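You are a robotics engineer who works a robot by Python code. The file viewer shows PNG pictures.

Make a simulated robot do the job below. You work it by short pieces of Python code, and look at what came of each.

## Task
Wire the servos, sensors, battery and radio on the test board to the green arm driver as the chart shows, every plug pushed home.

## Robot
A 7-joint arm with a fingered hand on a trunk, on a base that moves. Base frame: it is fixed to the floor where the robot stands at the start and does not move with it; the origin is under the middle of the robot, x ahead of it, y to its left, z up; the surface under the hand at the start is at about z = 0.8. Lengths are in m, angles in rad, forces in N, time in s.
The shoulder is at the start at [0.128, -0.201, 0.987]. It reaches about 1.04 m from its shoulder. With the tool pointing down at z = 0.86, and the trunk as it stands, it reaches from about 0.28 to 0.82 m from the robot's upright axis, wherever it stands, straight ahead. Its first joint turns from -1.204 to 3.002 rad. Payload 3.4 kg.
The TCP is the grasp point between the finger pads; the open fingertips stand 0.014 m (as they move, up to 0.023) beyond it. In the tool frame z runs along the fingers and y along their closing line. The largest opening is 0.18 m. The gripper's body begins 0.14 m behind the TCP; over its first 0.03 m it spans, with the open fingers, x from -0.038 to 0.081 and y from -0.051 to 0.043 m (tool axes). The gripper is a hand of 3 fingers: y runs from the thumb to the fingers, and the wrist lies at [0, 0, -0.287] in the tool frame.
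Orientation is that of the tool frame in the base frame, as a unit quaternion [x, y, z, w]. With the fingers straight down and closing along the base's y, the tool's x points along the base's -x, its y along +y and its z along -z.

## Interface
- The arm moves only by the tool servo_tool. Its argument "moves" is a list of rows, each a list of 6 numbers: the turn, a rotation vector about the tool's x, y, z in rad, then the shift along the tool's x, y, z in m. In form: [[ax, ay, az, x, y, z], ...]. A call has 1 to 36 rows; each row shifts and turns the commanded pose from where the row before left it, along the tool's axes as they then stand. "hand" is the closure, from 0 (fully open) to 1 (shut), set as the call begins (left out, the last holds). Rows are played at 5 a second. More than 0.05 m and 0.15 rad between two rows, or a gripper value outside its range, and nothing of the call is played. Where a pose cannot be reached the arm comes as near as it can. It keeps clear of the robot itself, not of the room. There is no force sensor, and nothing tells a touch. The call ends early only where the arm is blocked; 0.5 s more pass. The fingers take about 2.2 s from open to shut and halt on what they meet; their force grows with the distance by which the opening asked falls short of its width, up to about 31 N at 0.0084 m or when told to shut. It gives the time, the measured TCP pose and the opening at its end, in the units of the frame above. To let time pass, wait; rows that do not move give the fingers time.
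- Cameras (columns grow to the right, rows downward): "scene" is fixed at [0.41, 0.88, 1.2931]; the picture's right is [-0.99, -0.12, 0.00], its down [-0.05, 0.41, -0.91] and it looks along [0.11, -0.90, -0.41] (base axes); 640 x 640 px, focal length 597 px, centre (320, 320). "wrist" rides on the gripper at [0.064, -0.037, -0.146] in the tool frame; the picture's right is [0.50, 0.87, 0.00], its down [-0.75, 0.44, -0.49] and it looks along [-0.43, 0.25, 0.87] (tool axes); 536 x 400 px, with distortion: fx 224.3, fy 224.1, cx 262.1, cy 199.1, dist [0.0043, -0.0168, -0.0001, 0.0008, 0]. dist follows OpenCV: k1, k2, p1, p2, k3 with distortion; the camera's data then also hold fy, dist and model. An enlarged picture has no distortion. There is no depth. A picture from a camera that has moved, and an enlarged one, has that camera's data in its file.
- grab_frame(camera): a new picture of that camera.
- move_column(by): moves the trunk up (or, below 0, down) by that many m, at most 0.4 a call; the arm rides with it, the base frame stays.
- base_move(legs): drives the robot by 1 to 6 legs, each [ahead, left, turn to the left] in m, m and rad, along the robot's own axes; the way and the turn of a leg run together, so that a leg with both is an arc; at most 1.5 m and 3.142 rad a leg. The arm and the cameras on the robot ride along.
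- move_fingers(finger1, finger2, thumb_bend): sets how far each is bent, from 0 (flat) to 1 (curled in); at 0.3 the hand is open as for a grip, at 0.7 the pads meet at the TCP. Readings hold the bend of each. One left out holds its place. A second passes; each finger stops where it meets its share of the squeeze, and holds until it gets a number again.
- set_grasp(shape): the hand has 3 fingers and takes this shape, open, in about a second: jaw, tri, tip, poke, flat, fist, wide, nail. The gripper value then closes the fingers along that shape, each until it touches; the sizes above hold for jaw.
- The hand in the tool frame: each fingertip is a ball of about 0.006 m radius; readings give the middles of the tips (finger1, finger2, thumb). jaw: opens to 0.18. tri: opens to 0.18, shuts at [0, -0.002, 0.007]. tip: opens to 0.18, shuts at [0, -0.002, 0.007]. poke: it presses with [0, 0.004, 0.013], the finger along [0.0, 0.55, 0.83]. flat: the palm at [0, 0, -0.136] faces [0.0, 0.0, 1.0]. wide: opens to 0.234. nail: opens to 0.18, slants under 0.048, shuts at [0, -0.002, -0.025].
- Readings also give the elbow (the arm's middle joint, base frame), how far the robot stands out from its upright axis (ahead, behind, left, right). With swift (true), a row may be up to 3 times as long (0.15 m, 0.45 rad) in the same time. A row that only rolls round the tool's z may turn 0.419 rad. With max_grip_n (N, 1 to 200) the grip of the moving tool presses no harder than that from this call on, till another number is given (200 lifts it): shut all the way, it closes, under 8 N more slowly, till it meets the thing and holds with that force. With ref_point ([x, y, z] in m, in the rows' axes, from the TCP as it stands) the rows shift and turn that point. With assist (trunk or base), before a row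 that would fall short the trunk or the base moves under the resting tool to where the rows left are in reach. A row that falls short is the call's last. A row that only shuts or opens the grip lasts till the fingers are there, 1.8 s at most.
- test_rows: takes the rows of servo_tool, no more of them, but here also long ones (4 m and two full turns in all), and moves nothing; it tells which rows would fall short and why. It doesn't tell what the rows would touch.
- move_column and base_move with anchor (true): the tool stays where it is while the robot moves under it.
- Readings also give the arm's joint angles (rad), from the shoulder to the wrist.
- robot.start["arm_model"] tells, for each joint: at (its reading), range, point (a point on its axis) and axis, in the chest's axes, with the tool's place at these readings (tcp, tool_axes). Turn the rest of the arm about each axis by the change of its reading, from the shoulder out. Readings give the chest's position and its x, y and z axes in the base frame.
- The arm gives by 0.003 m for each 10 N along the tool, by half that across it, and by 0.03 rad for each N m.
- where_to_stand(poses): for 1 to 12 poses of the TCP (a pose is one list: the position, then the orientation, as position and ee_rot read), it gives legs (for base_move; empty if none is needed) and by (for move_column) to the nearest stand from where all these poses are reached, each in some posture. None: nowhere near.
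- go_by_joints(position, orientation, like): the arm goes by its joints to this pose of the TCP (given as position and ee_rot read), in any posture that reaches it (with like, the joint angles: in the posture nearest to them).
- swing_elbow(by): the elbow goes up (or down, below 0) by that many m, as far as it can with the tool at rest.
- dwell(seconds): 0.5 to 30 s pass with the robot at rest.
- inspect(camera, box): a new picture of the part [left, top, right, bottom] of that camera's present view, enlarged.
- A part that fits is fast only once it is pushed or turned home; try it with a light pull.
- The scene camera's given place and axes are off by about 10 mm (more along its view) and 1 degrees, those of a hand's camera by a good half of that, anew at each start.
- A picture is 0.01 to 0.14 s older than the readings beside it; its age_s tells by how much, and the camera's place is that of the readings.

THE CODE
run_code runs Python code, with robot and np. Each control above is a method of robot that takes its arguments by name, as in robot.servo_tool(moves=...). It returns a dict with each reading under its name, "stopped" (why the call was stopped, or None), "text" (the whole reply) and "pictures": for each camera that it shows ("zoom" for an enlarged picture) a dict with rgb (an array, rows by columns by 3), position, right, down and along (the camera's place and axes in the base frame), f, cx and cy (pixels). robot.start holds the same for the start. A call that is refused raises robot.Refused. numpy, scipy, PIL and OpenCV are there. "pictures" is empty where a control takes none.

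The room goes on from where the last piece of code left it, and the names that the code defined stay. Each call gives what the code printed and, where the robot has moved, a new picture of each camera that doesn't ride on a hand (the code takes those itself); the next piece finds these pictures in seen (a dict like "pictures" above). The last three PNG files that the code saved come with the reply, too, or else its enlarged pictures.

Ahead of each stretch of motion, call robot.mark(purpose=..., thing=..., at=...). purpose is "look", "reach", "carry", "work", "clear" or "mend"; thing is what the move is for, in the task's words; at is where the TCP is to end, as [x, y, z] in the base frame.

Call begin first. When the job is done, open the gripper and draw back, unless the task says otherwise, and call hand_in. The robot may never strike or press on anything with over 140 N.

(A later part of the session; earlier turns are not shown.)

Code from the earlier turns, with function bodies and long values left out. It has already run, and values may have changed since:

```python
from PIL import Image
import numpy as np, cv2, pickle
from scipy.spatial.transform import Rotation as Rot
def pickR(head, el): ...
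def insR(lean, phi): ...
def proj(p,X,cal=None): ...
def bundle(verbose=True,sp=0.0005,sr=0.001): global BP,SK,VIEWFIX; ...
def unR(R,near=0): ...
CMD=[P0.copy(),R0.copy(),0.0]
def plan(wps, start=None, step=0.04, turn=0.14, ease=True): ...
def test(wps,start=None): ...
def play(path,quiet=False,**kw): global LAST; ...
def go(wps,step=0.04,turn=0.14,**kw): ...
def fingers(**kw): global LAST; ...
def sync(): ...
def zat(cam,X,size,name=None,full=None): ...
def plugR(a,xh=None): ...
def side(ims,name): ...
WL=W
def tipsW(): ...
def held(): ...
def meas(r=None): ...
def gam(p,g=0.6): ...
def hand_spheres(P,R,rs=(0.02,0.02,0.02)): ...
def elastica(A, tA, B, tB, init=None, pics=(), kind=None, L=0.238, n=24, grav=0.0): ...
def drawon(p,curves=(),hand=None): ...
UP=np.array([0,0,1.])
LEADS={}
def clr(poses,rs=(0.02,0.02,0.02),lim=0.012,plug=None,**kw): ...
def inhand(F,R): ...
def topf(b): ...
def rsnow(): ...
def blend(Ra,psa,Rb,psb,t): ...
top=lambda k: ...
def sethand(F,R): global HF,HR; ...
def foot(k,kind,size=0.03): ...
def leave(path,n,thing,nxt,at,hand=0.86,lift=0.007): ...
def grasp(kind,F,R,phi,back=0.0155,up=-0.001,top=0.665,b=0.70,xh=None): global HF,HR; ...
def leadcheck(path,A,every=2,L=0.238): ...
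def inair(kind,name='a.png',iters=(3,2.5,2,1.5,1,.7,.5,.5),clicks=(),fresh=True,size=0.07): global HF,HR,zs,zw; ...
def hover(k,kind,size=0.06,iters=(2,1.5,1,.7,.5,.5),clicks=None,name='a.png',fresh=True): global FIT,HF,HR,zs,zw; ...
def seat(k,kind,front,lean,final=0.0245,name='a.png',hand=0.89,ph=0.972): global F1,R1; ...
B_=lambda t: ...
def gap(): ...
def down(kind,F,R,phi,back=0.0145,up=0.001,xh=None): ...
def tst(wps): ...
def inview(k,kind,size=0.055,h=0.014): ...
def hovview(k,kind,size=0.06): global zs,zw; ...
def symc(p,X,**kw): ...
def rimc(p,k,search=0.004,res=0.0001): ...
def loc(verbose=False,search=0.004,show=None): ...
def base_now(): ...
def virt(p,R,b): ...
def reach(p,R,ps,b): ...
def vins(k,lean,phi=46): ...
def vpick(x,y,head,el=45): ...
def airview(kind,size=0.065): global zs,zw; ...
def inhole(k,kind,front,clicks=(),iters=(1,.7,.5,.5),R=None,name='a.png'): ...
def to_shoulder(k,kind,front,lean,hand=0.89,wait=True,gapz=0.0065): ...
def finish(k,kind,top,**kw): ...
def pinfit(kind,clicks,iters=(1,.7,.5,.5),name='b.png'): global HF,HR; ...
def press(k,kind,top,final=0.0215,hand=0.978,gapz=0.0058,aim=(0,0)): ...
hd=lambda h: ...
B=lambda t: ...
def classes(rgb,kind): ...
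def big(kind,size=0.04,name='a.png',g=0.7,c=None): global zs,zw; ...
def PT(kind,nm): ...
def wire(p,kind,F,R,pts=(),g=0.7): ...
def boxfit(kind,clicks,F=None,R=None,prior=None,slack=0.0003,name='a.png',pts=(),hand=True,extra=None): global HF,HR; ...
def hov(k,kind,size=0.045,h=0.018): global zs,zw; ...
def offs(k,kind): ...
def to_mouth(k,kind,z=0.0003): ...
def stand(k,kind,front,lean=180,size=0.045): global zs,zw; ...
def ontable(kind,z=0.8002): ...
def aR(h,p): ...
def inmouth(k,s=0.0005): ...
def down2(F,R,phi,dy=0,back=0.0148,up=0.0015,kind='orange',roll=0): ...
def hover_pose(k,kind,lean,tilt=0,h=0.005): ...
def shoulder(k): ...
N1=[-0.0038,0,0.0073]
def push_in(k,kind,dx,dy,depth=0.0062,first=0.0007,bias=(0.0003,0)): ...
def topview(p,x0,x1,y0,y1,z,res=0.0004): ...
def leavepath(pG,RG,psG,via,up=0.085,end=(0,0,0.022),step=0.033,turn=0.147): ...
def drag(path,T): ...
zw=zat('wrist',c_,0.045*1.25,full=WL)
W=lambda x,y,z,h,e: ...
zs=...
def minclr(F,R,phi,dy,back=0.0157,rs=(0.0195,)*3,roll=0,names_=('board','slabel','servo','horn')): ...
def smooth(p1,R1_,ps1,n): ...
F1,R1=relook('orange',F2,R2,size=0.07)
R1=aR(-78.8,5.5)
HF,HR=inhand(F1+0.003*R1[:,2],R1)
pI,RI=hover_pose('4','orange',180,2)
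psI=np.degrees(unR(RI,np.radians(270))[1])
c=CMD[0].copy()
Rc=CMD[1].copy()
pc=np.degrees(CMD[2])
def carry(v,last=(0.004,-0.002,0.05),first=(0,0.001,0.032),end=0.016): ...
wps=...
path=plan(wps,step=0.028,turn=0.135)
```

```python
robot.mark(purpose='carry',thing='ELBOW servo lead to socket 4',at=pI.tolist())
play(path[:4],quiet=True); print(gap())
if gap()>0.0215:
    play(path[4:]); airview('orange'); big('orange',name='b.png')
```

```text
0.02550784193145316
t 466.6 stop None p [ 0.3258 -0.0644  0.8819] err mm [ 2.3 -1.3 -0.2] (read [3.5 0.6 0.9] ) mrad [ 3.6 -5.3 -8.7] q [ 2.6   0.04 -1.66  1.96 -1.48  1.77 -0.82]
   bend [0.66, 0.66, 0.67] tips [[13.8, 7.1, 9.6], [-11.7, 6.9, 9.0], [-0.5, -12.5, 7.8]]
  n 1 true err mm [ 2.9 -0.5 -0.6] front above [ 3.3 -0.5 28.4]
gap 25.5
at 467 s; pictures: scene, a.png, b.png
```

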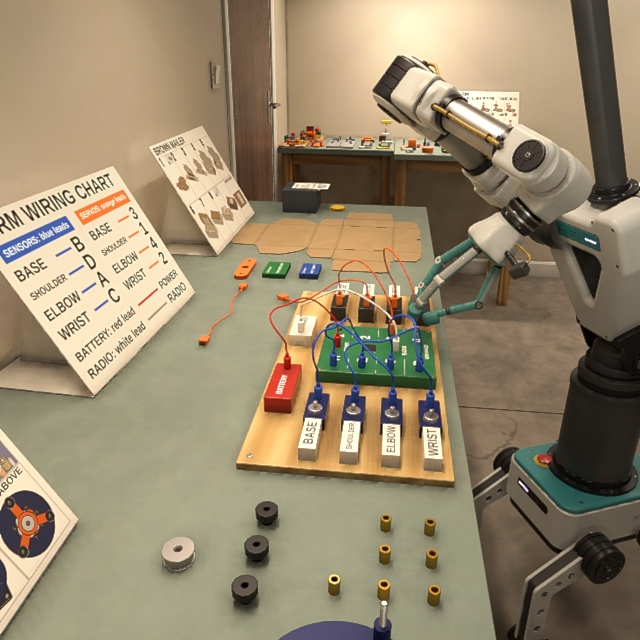

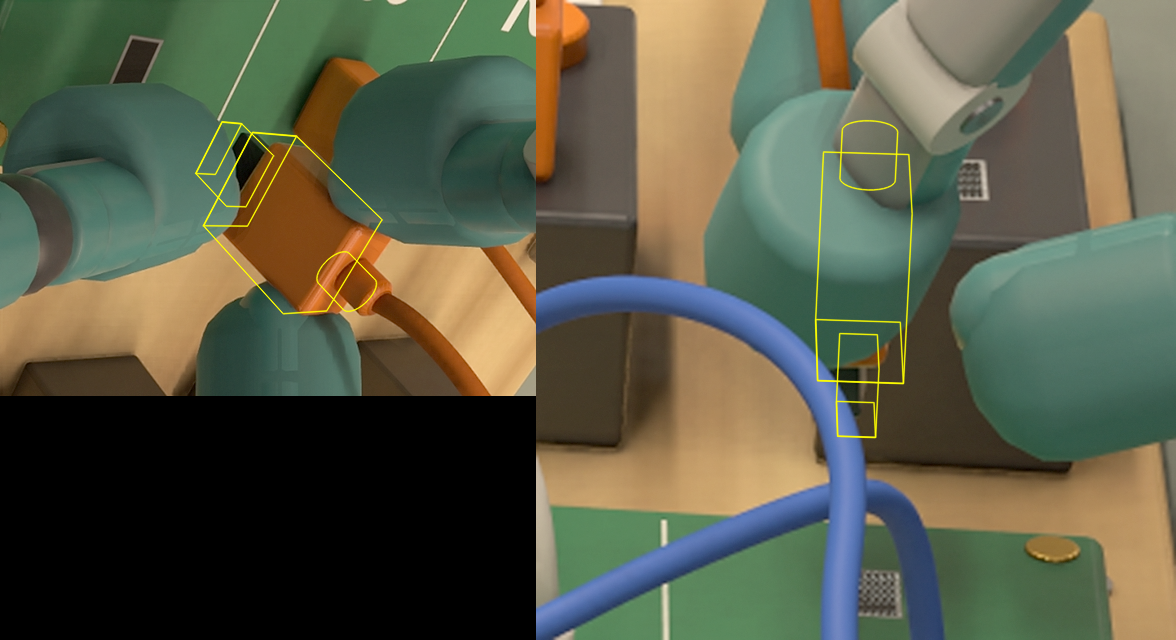

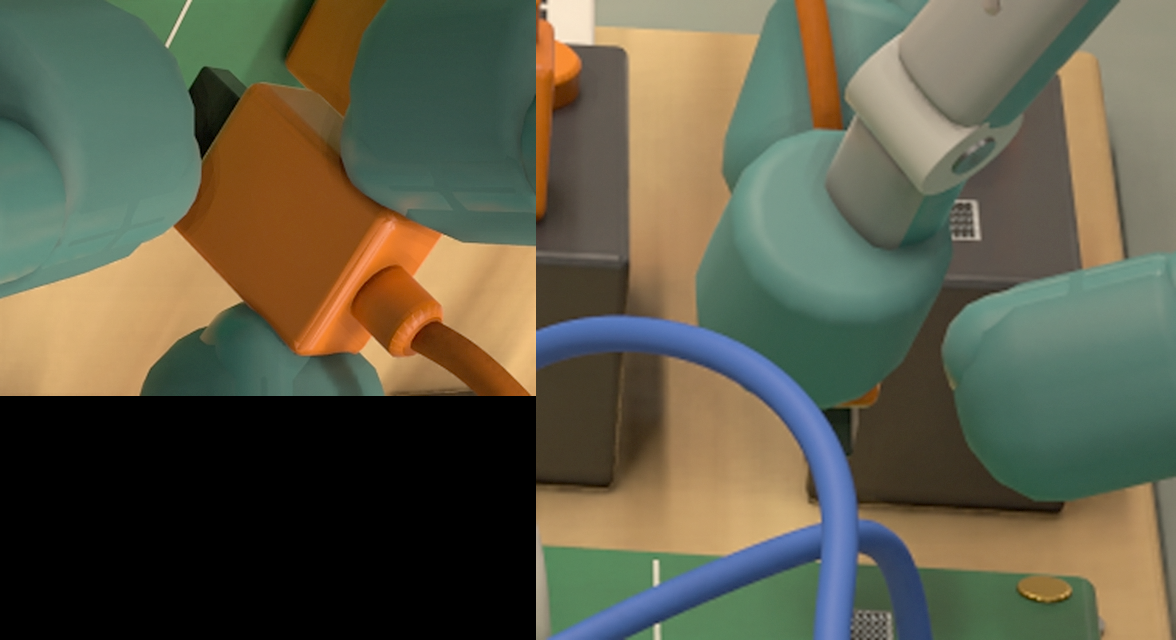

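```python
loc(verbose=True); Image.fromarray(cv2.resize(WL['rgb'],(1072,800),interpolation=cv2.INTER_CUBIC)).save('a.png')
F6,R6=boxfit('orange',[('w','ft1',(252,84)),('w','fb1',(310,91)),('w','ft2',(173,227)),('w','rt1',(392,215)),('w','rt2',(301,355)),('w','rb2',(360,351)),('w','B',(423,334)),('w',N1,(215,68)),('s',N1,(300,455)),('s','ft1',(341,403)),('s',[0,0,-0.029],(291,129))],name='c.png',slack=0.0005)
offs('4','orange')
```

```text
{'sWR': (np.float64(0.98), np.float64(0.87), np.float64(0.0)), '1': (np.float64(0.48), np.float64(-0.01), np.float64(7.2)), '2': (np.float64(-0.0), np.float64(-0.01), np.float64(0.9)), '4': (np.float64(0.61), np.float64(-0.02), np.float64(1.5))}
fix [ 0.4 -0.6  0.2  1.4  1.   0.2] {'sWR': 0.02}
  n 1 true err mm [ 2.9 -0.5 -0.6] front above [ 3.3 -0.5 28.4]
res mm [0.2 0.4 0.5 0.4 0.6 0.4 0.1 0.6 0.1 0.4 0.4] off [-0.2 -0.1  0.3] F [ 0.3373 -0.0641  0.8638] head 169.9 pitch 84.8 x [-0.06  -0.998 -0.011]
phi 44.5 skew -0.2 pinch side/up/back [ 0.5  0.9 14.9] x axis [-1.    0.04  0.03]
roll -2.7
tip [ 4.5 -0.6 21.5] top leans [ 5.1 -0.9] yaw -2.1
at 467 s; pictures: a.png, c.png
```

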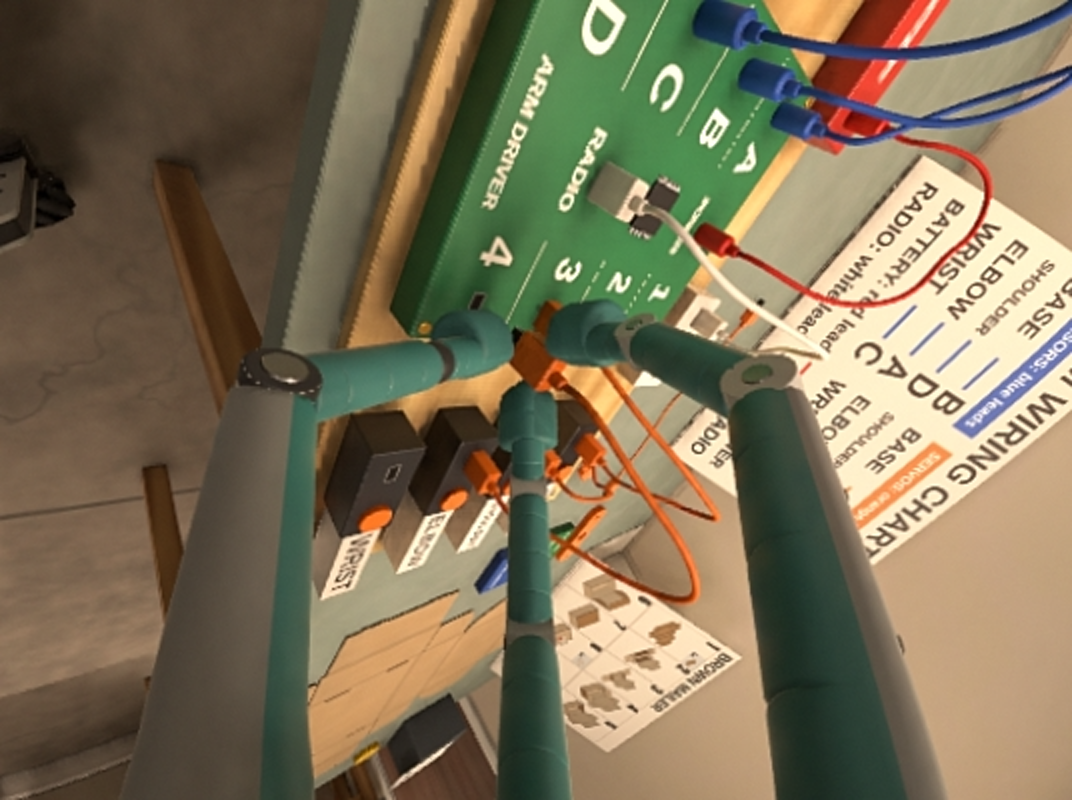

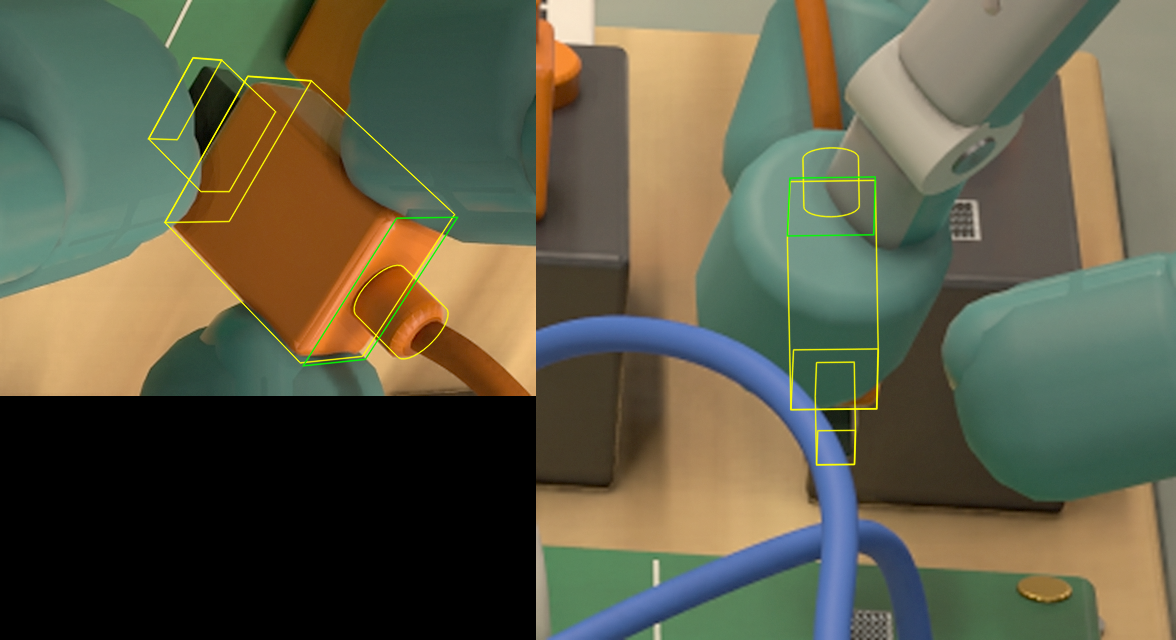

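```python
def rimpts(k,hx=0.0029,hy=0.0054):
    Q=Rot.from_rotvec([0,0,BP[2]]).as_matrix(); return SK[k]+np.array([[-hx,hy,0],[hx,hy,0],[hx,-hy,0],[-hx,-hy,0]])@Q.T
z4=zat('wrist',SK['4'],0.03,full=WL); z5=zat('wrist',SK['sWR'],0.04,full=WL); side([drawon(z4,[rimpts('4')]),drawon(z5,[rimpts('sWR')])],'a.png')
```

```text
at 467 s; pictures: a.png
```

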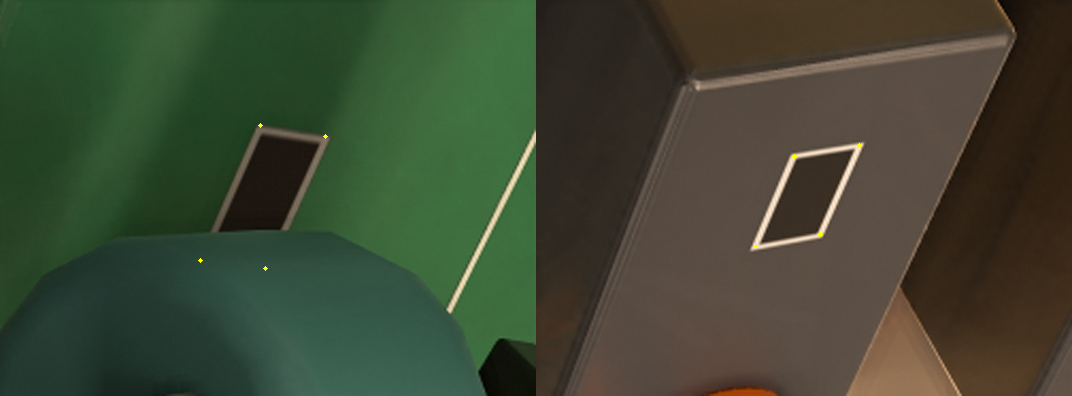

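```python
def hov(k,kind,size=0.045,h=0.018):
    global zw,zs
    c=SK[k]+[0,0,h]; zw=zat('wrist',c,size*1.25,full=WL); zs=zat('scene',c,size*1.2); F,R=held()
    side([wire(p,kind,F,R,list(rimpts(k,0.0032,0.0057))) for p in (zw,zs)],'a.png'); side([gam(p,0.7)['rgb'] for p in (zw,zs)],'b.png'); offs(k,kind)
sync(); pI,RI=hover_pose('4','orange',180,2); print(clr([(pI-[0,0,0.008],RI)],rs=rsnow()))
go([(pI,RI)],step=0.008); loc(); hov('4','orange')
```

```text
{'driver': (2.2, 'f2.0', 0)}
t 467.8 stop None p [ 0.3196 -0.0632  0.8647] err mm [-0.9 -0.2  0.3] (read [ 0.8 -0.1  0.1] ) mrad [1.9 8.6 1. ] q [ 2.59 -0.   -1.68  2.   -1.52  1.76 -0.77]
   bend [0.66, 0.66, 0.67] tips [[13.8, 7.1, 9.6], [-11.7, 6.9, 9.0], [-0.5, -12.5, 7.8]]
  n 1 true err mm [-0.4  0.2  0.3] front above [-0.3  0.3 13.2]
tip [-0.6  0.3  5.2] top leans [ 2.5 -0.1] yaw 0.1
at 468 s; pictures: scene, a.png, b.png
```

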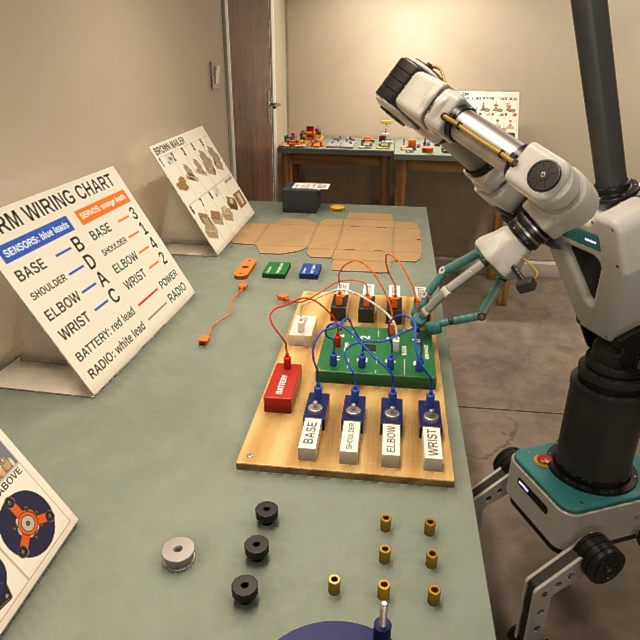

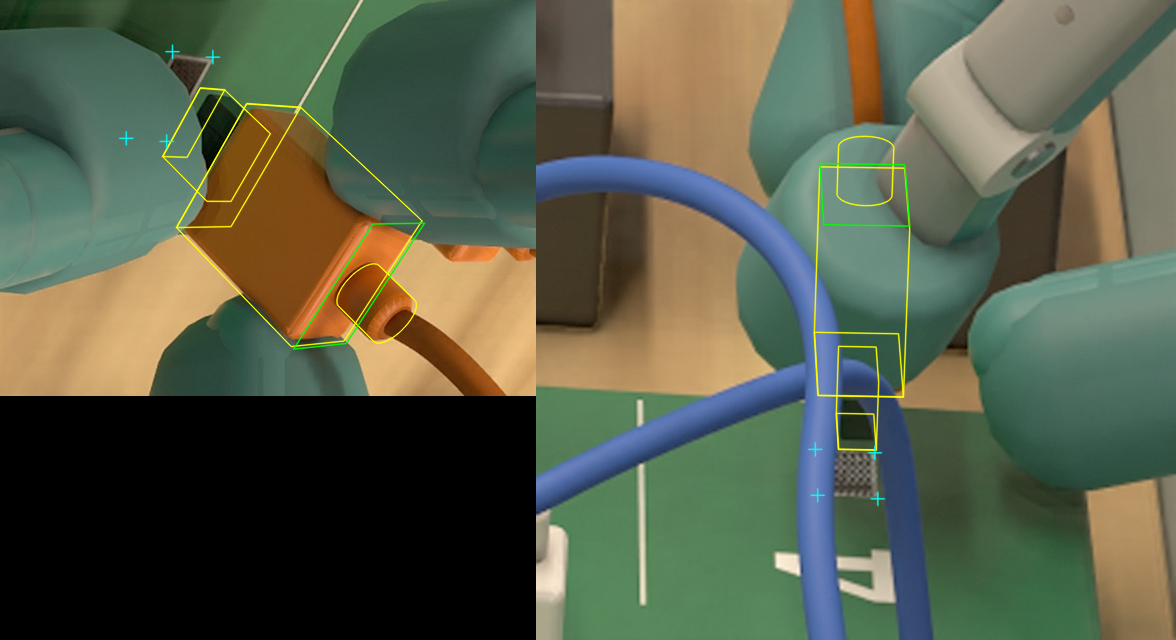

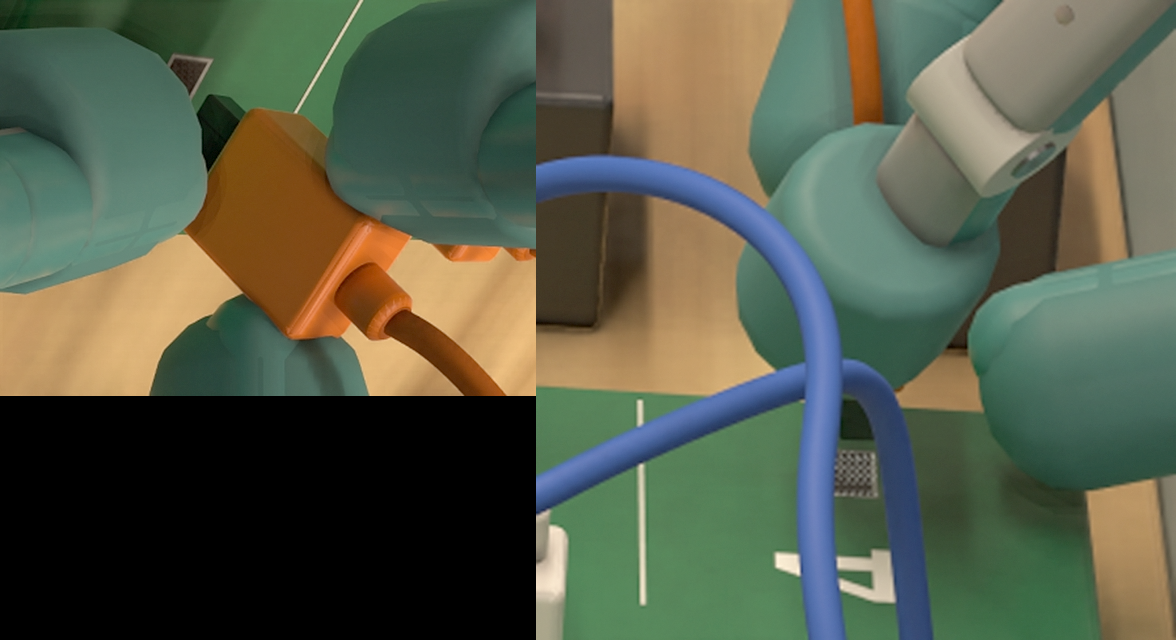

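```python
HF=HF+meas()[1].T@np.array([-0.0002,0,0.0002])
robot.mark(purpose='work',thing='orange plug into socket 4',at=(SK['4']+[0,0,0.033]).tolist())
to_mouth('4','orange',z=0.0)
```

```text
t 468.5 stop None p [ 0.3207 -0.0646  0.8604] err mm [-0.2 -1.6  1.1] (read [0.  0.4 2. ] ) mrad [ 0.2  1.2 -0. ] q [ 2.58 -0.01 -1.68  2.   -1.53  1.76 -0.76]
   bend [0.66, 0.66, 0.67] tips [[13.8, 7.1, 9.6], [-11.7, 6.9, 9.0], [-0.5, -12.5, 7.8]]
  n 1 true err mm [ 0.5 -0.3  0.3] front above [ 0.9 -0.3  8.3]
tip [ 0.5 -0.3  0.3] top leans [ 2.5 -0.2] yaw 0.2
at 469 s; pictures: scene, a.png, b.png
```

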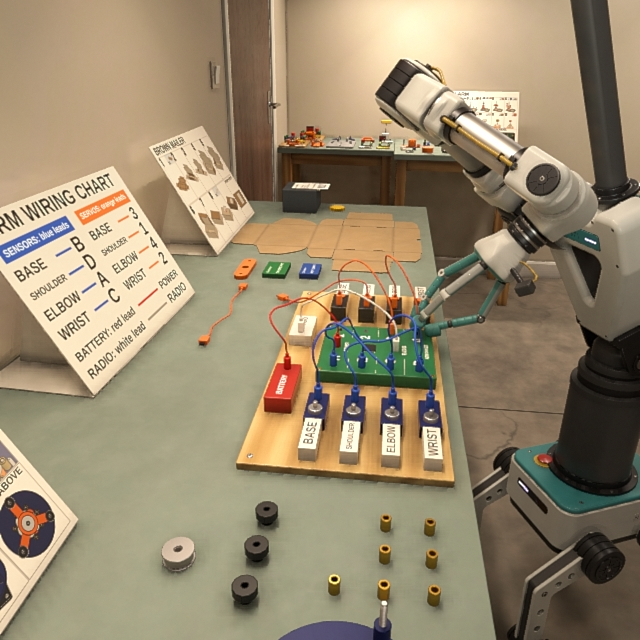

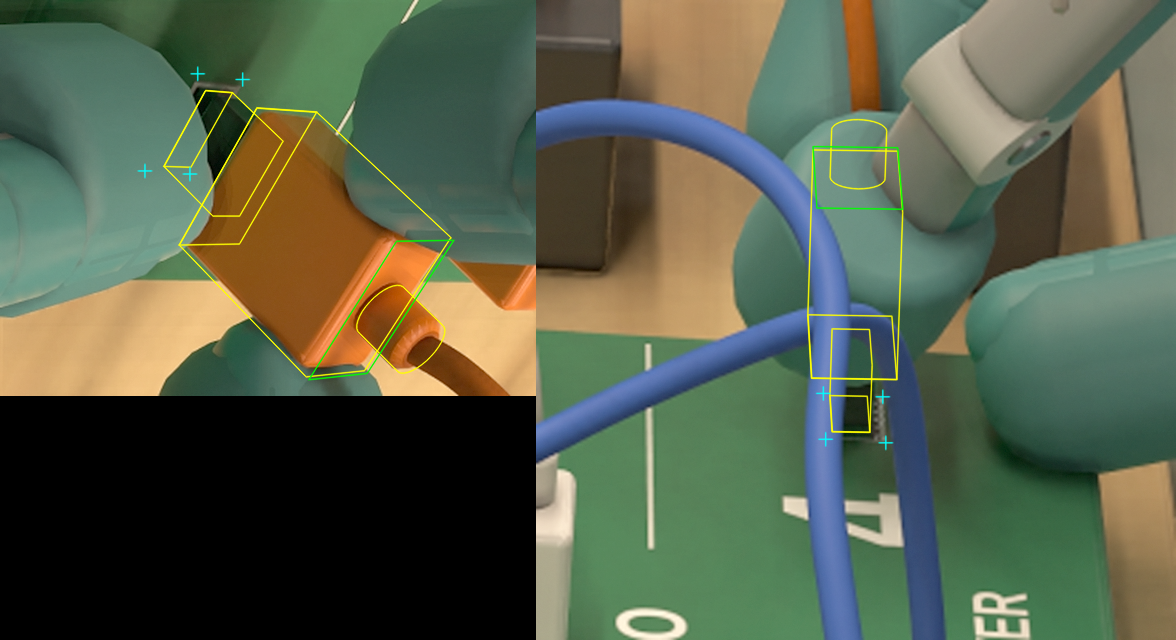

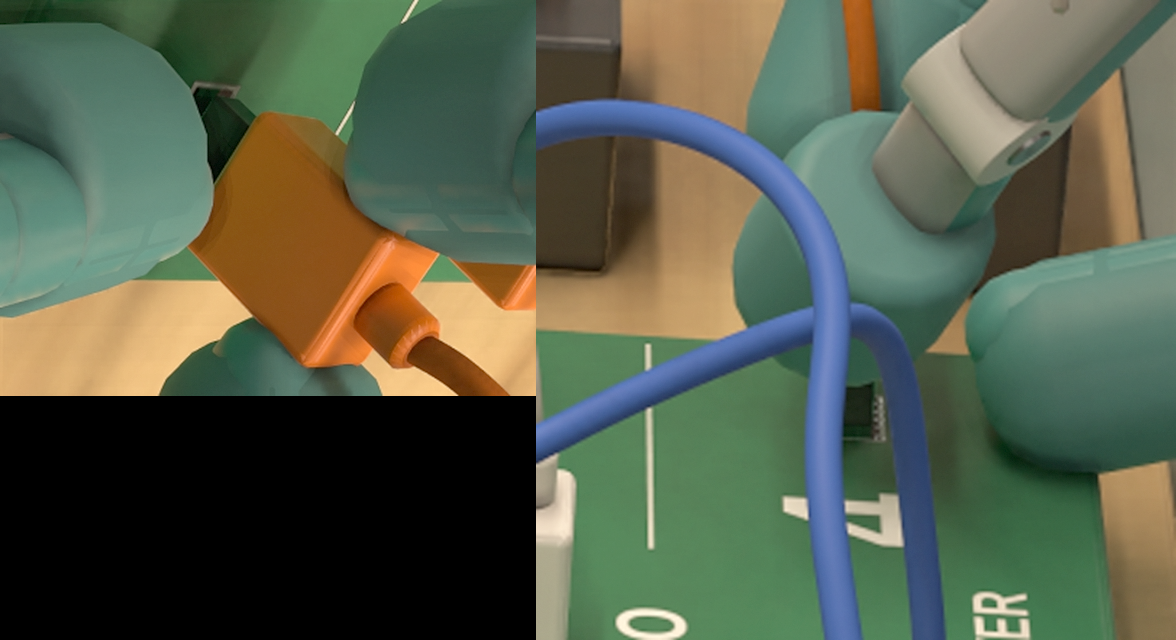

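```python
push_in('4','orange',0.0,-0.0002,depth=0.006,first=0.0006,bias=(0.0002,0))
```

```text
t 469.7 stop None p [ 0.321  -0.0639  0.8535] err mm [-0.1 -0.6  0.2] (read [-0.3 -0.5  1.2] ) mrad [ 0.7  2.  -0. ] q [ 2.57 -0.01 -1.7   2.01 -1.54  1.76 -0.75]
   bend [0.66, 0.67, 0.67] tips [[12.1, 7.2, 8.9], [-11.1, 8.2, 8.5], [-0.6, -12.1, 7.3]]
  n 1 true err mm [-0.1 -0.3 -0.4] front above [ 0.4 -0.4  1.6]
tip [ 0.  -0.4 -6.4] top leans [ 2.6 -0.2] yaw 0.1
0.023224986544667793
at 470 s; pictures: scene, a.png, b.png
```

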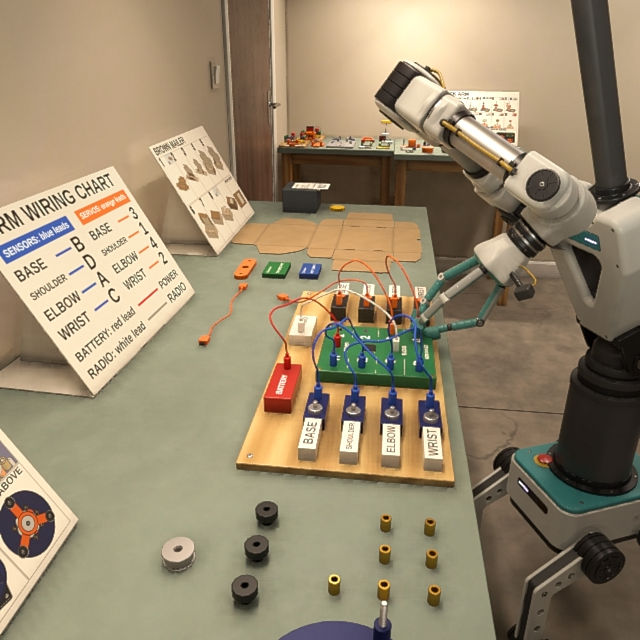

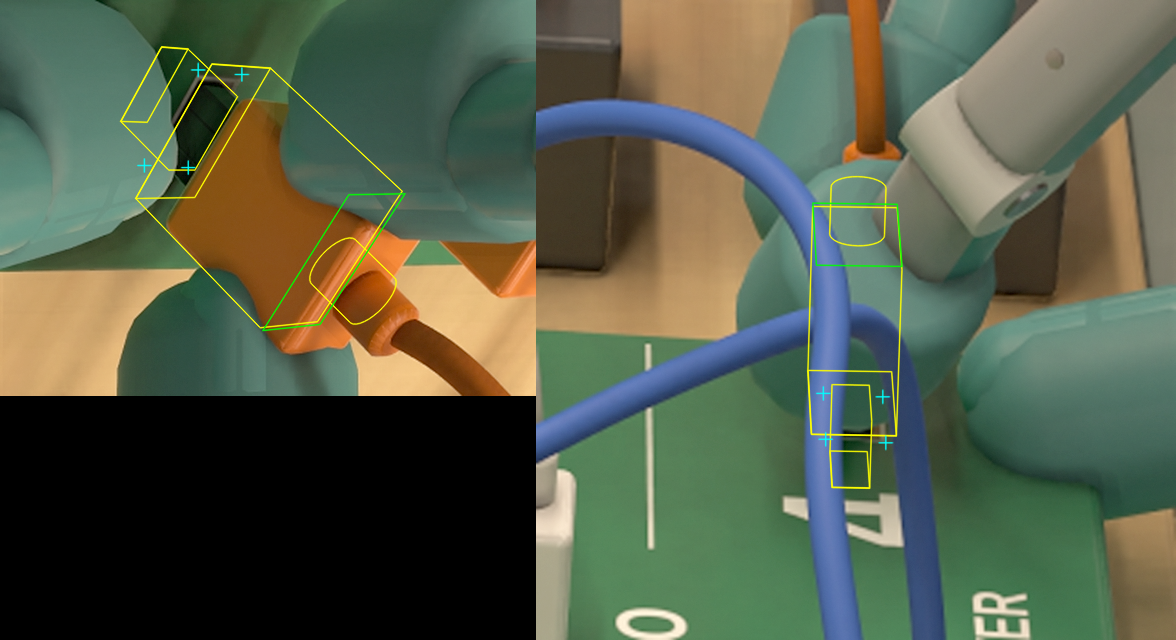

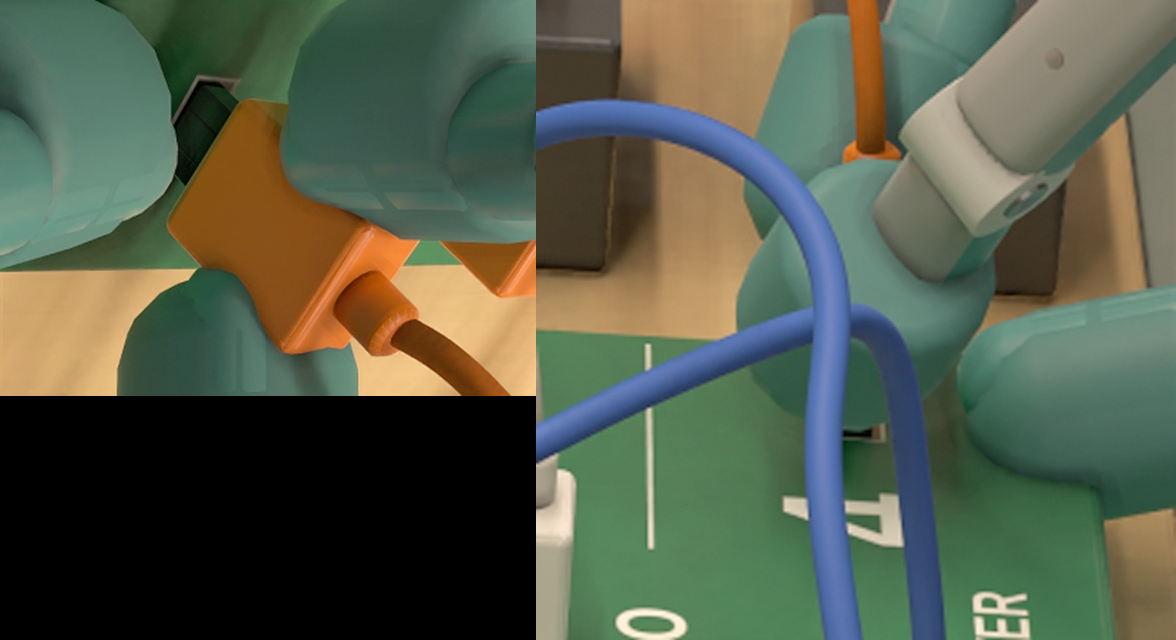

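```python
LEADS['o3']=elastica(top('sEL'),UP,top('4')+[0,0,0.006],UP)
for lean in (170,155,145,130):
    Rv=insR(lean,0); print(lean,clr([(SK['4']+[0,0,0.04],Rv)],rs=(0.0185,)*3,lim=0.015),clr([(SK['4']+[0,0,0.032],Rv)],rs=(0.008,)*3,lim=0.015))
to_shoulder('4','orange',0.0068,152,hand=0.865); loc(); Fs,Rs=stand('4','orange',0.006,180)
```

```text
170 {'lead o3': (-4.1, 'f1.2', 0)} {'lead o3': (-7.7, 'f1.2', 0)}
155 {'lead o3': (6.4, 'f1.2', 0)} {'lead o3': (2.4, 'f0.0', 0)}
145 {'lead o3': (10.6, 'f2.0', 0)} {'lead o3': (2.4, 'f2.0', 0)}
130 {'lead o1': (5.6, 'f0.1', 0), 'lead o3': (10.6, 'f2.0', 0)} {'lead o1': (8.7, 'f0.1', 0), 'lead o3': (2.4, 'f2.0', 0)}
t 472.1 stop None p [ 0.3331 -0.0648  0.8754] err mm [ 1.1 -1.4  0.7] (read [ 0.3 -0.7  0.2] ) mrad [ 0.  -4.6  3.5] q [ 2.36  0.36 -1.57  1.75 -1.18  1.65 -0.86]
   bend [0.64, 0.64, 0.64] tips [[16.1, 9.4, 8.1], [-17.4, 9.3, 7.0], [-0.2, -18.9, 7.2]]
  n 1 true err mm [ 0.5 -0.5  0. ] front above [-1.7  1.3 20.1]
at 472 s; pictures: scene, a.png, b.png
```

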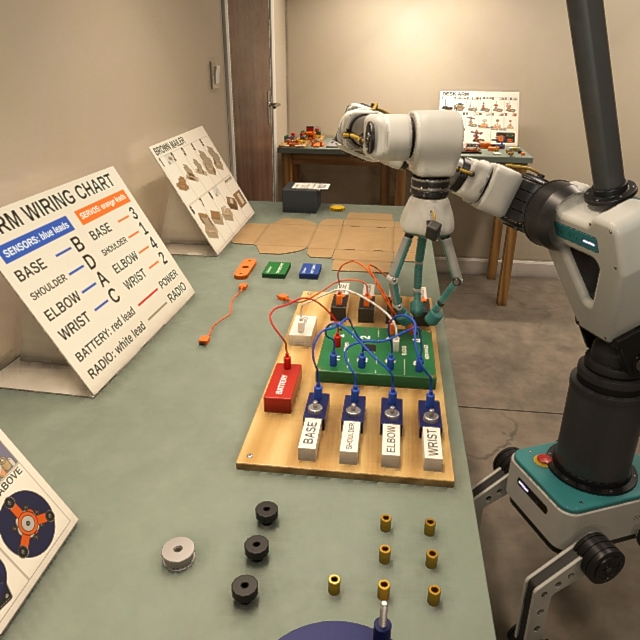

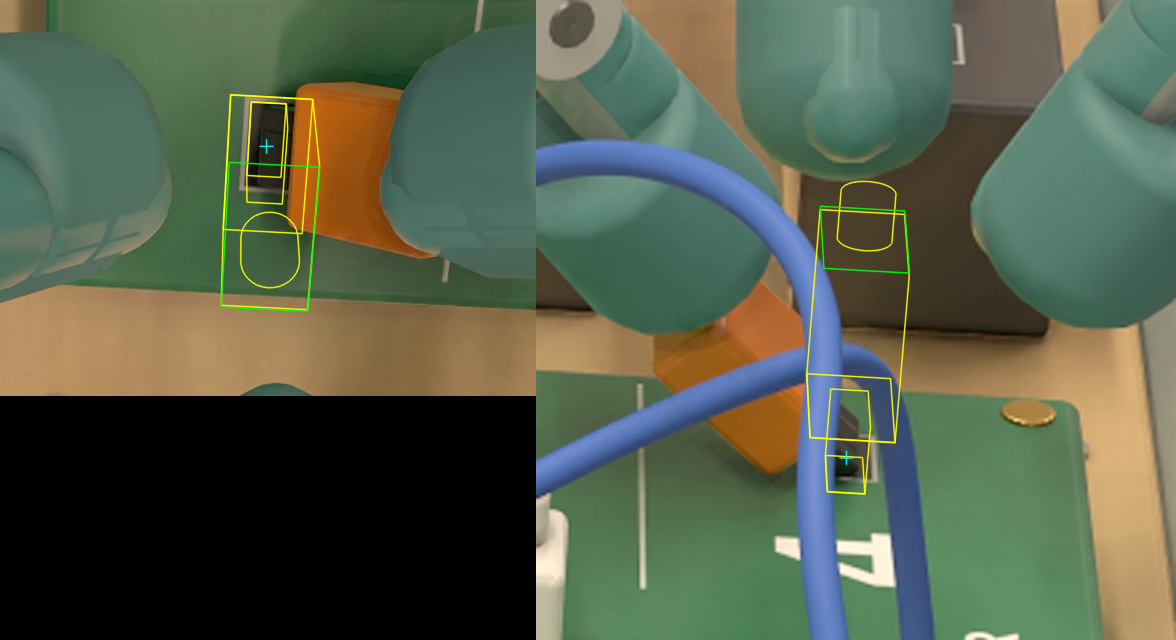

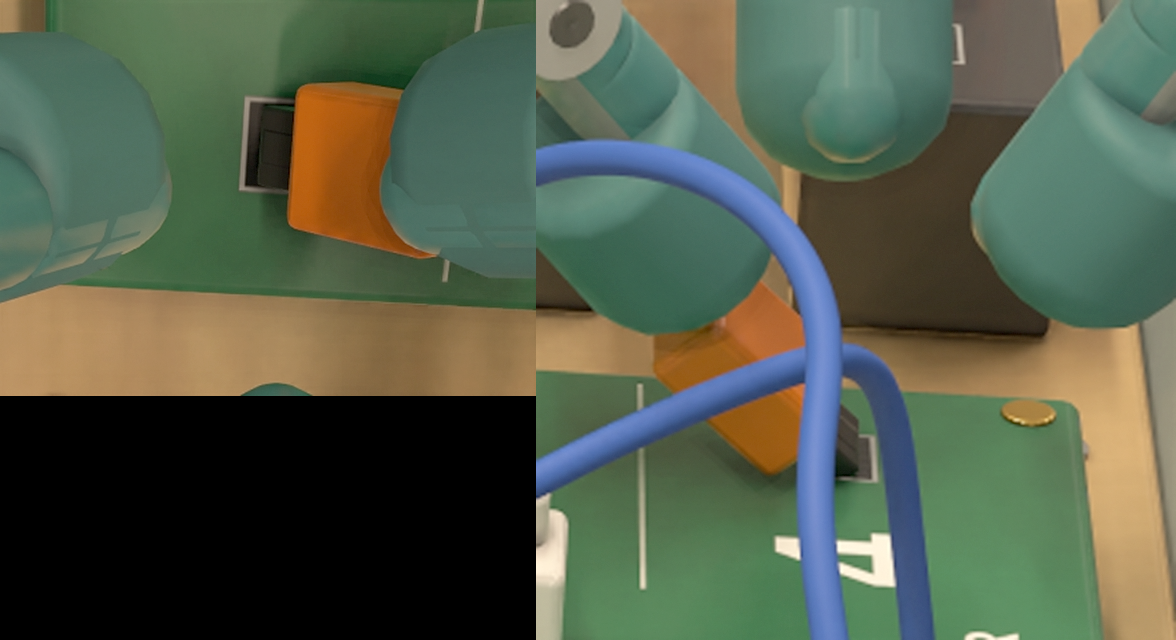

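```python
a=np.array([-np.sin(np.radians(50)),0,-np.cos(np.radians(50))])
F6,R6=boxfit('orange',[('w','ft1',(298,87)),('w','ft2',(290,226)),('w','fb1',(352,83)),('w','rt2',(432,258)),('w',[-0.004,0.0012,0.0073],(262,108)),('w',[0.004,0.0012,0.0073],(258,185)),('s','fb1',(236,474)),('s','rb1',(119,372)),('s','rt1',(184,318)),('s','rt2',(222,283)),('s',[-0.004,0.0012,0.0073],(322,466))],F=SK['4']+[0.0056,0,0.0035],R=plugR(a,[0,-1,0]),hand=False,name='a.png')
print((F6-SK['4'])*1e3,'tip',(F6+0.0073*R6[:,2]-SK['4'])*1e3,'boot',(F6-0.0255*R6[:,2]-SK['4'])*1e3,np.round((tipsW()-SK['4'])*1e3,1))
zs2=zat('scene',np.array([0.37,-0.1,0.89]),0.17); Image.fromarray(gam(zs2,0.8)['rgb']).save('b.png'); Image.fromarray(cv2.resize(WL['rgb'],(1072,800),interpolation=cv2.INTER_CUBIC)).save('c.png')
```

```text
res mm [0.1 0.1 0.4 0.7 0.4 0.6 0.3 0.6 1.  6.7 0.4] off [-0.6  0.1 -0.1] F [ 0.3375 -0.0617  0.8406] head -168.2 pitch 44.0 x [-0.009 -0.976  0.216]
[5.4802 1.6346 6.1803] tip [0.3375 0.5578 1.1124] boot [23.4442  5.3962 23.8833] [[ 16.4   9.4  32.3]
 [  0.6 -20.2  33.3]
 [-16.3   8.2  33.1]]
at 472 s; pictures: a.png, b.png, c.png
```

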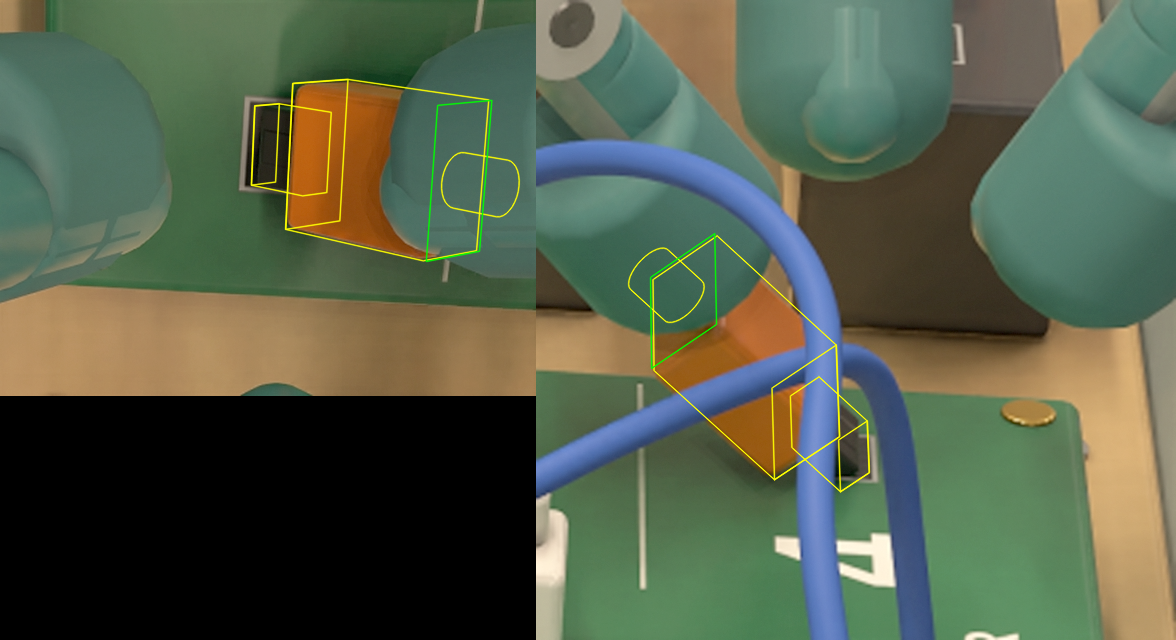

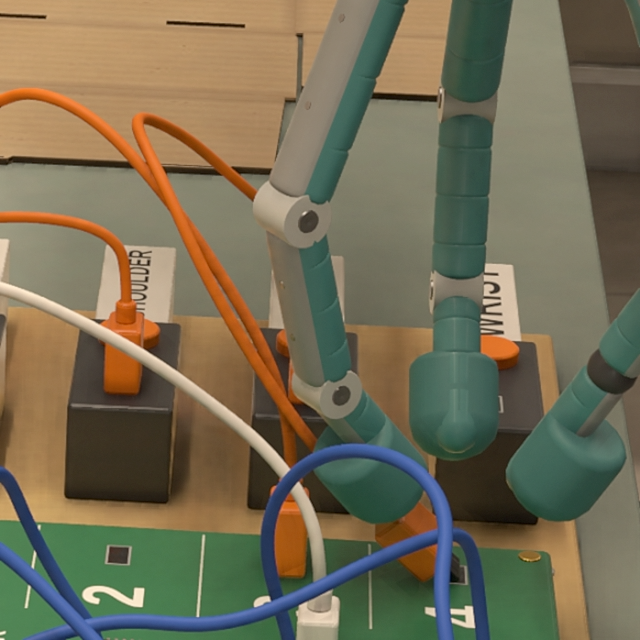

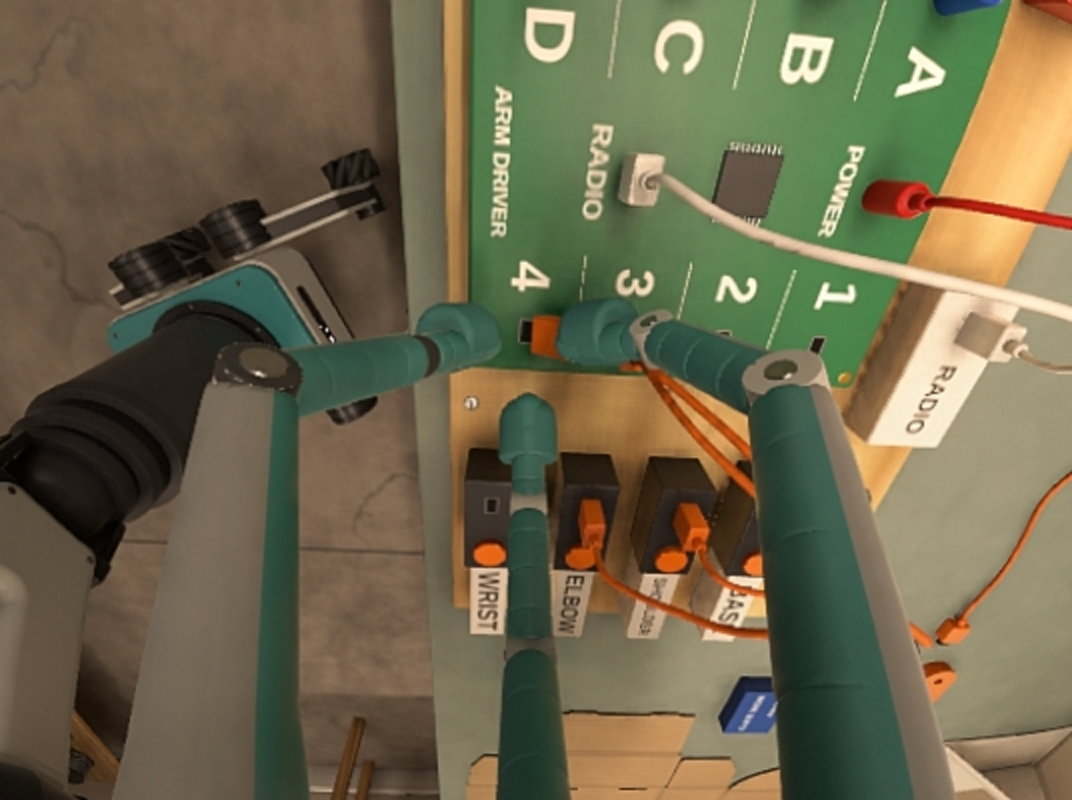

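```python
c_=SK['4']+[0.008,0,0.008]; zw=zat('wrist',c_,0.036,full=WL); zs0=zat('scene',c_,0.03)
def crop(p,X,h,k):
    u,v=proj(p,X); u0,v0=int(u-h),int(v-h); q=dict(p); q['rgb']=cv2.resize(p['rgb'][v0:v0+2*h,u0:u0+2*h],None,fx=k,fy=k,interpolation=cv2.INTER_CUBIC)
    q['cx']=(p['cx']-u0)*k; q['cy']=(p['cy']-v0)*k; q['f']=p['f']*k
    if 'fy' in q: q['fy']=p['fy']*k
    return q
zs=crop(zs0,c_,160,2); side([gam(zw,0.6)['rgb'],gam(zs,0.55)['rgb']],'a.png'); side([wire(p,'orange',F6,R6,list(rimpts('4',0.0032,0.0057))) for p in (zw,zs)],'b.png'); loc(verbose=True)
```

```text
{'sWR': (np.float64(0.98), np.float64(0.72), np.float64(0.0)), '1': (np.float64(0.65), np.float64(-0.0), np.float64(1.4)), '2': (np.float64(-0.16), np.float64(-0.01), np.float64(4.6)), '4': (np.float64(0.11), np.float64(0.02), np.float64(0.8))}
fix [-0.4 -0.8  0.1  1.9 -0.8  0.3] {'sWR': 0.03}
  n 1 true err mm [ 0.5 -0.5  0. ] front above [-1.7  1.3 20.1]
at 472 s; pictures: a.png, b.png
```

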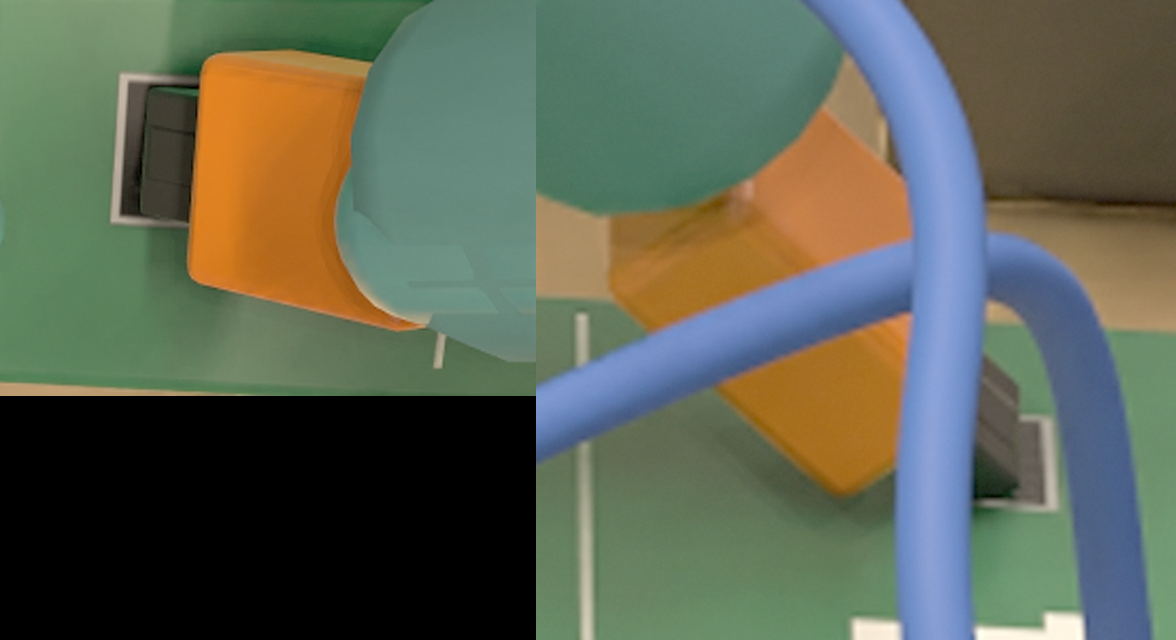

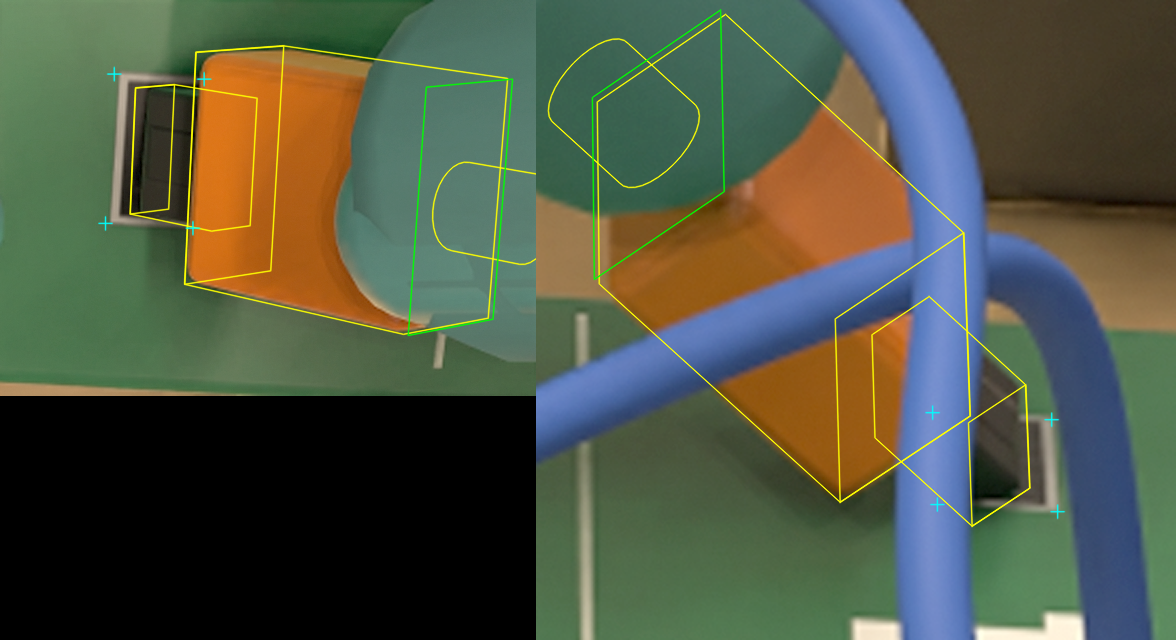

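```python
S4=SK['4']; Rv=insR(179.5,0); psv=269.5
rear=F6-0.02*R6[:,2]; Vc=rear-0.0063*R6[:,2]-0.006*R6[:,1]; print('V',(Vc-S4)*1e3,R6[:,1])
pV=Vc+[-0.0043,0,0.0068]; sync(); c=CMD[0].copy()
wps=[(np.r_[pV[:2]+[-0.002,0],c[2]],Rv,psv),(pV,Rv,psv)]; path=plan(wps,step=0.007,turn=0.12)
LEADS.pop('o3'); print(len(path),tst(wps),clr(path,rs=(0.02,)*3,lim=0.012))
def boxdist(P,F,R):
    L=(P-F)@R; d=np.linalg.norm(np.maximum(np.abs(L-[0,0,-0.01])-[0.008,0.0045,0.01],0),axis=1)
    t=np.clip(L[:,2],-0.06,-0.02); db=np.linalg.norm(L-np.c_[0*t,0*t,t],axis=1)-np.where(t>-0.0255,0.003,0.0017); return np.minimum(d,db)
for p,R,_ in path:
    C,Rad,Lb=hand_spheres(p,R,(0.02,)*3); d=boxdist(C,F6,R6)-Rad; print(np.round((p-S4)*1e3,1),round(d.min()*1e3,1),Lb[d.argmin()])
```

```text
V [28.2658  4.5622 20.3201] [-0.7097  0.1587  0.6864]
8 every row is in reach {'plug 3': (2.4, 'f1.0', 7), 'lead white': (2.3, 'f0.1', 7), 'lead o1': (7.9, 'f1.0', 6)}
[ 2.6  0.1 40.3] 3.5 f0.0
[ 6.9  1.2 40.3] 3.2 f0.0
[11.1  2.2 40.3] 3.8 f0.0
[15.5  3.3 40.3] 5.0 f0.0
[20.5  4.4 40.3] 6.3 f0.0
[23.3  4.6 36.1] 7.0 f2.0
[23.9  4.6 30.1] 2.5 f2.0
[24.   4.6 27.1] 0.4 f2.0
at 472 s; pictures: scene
```

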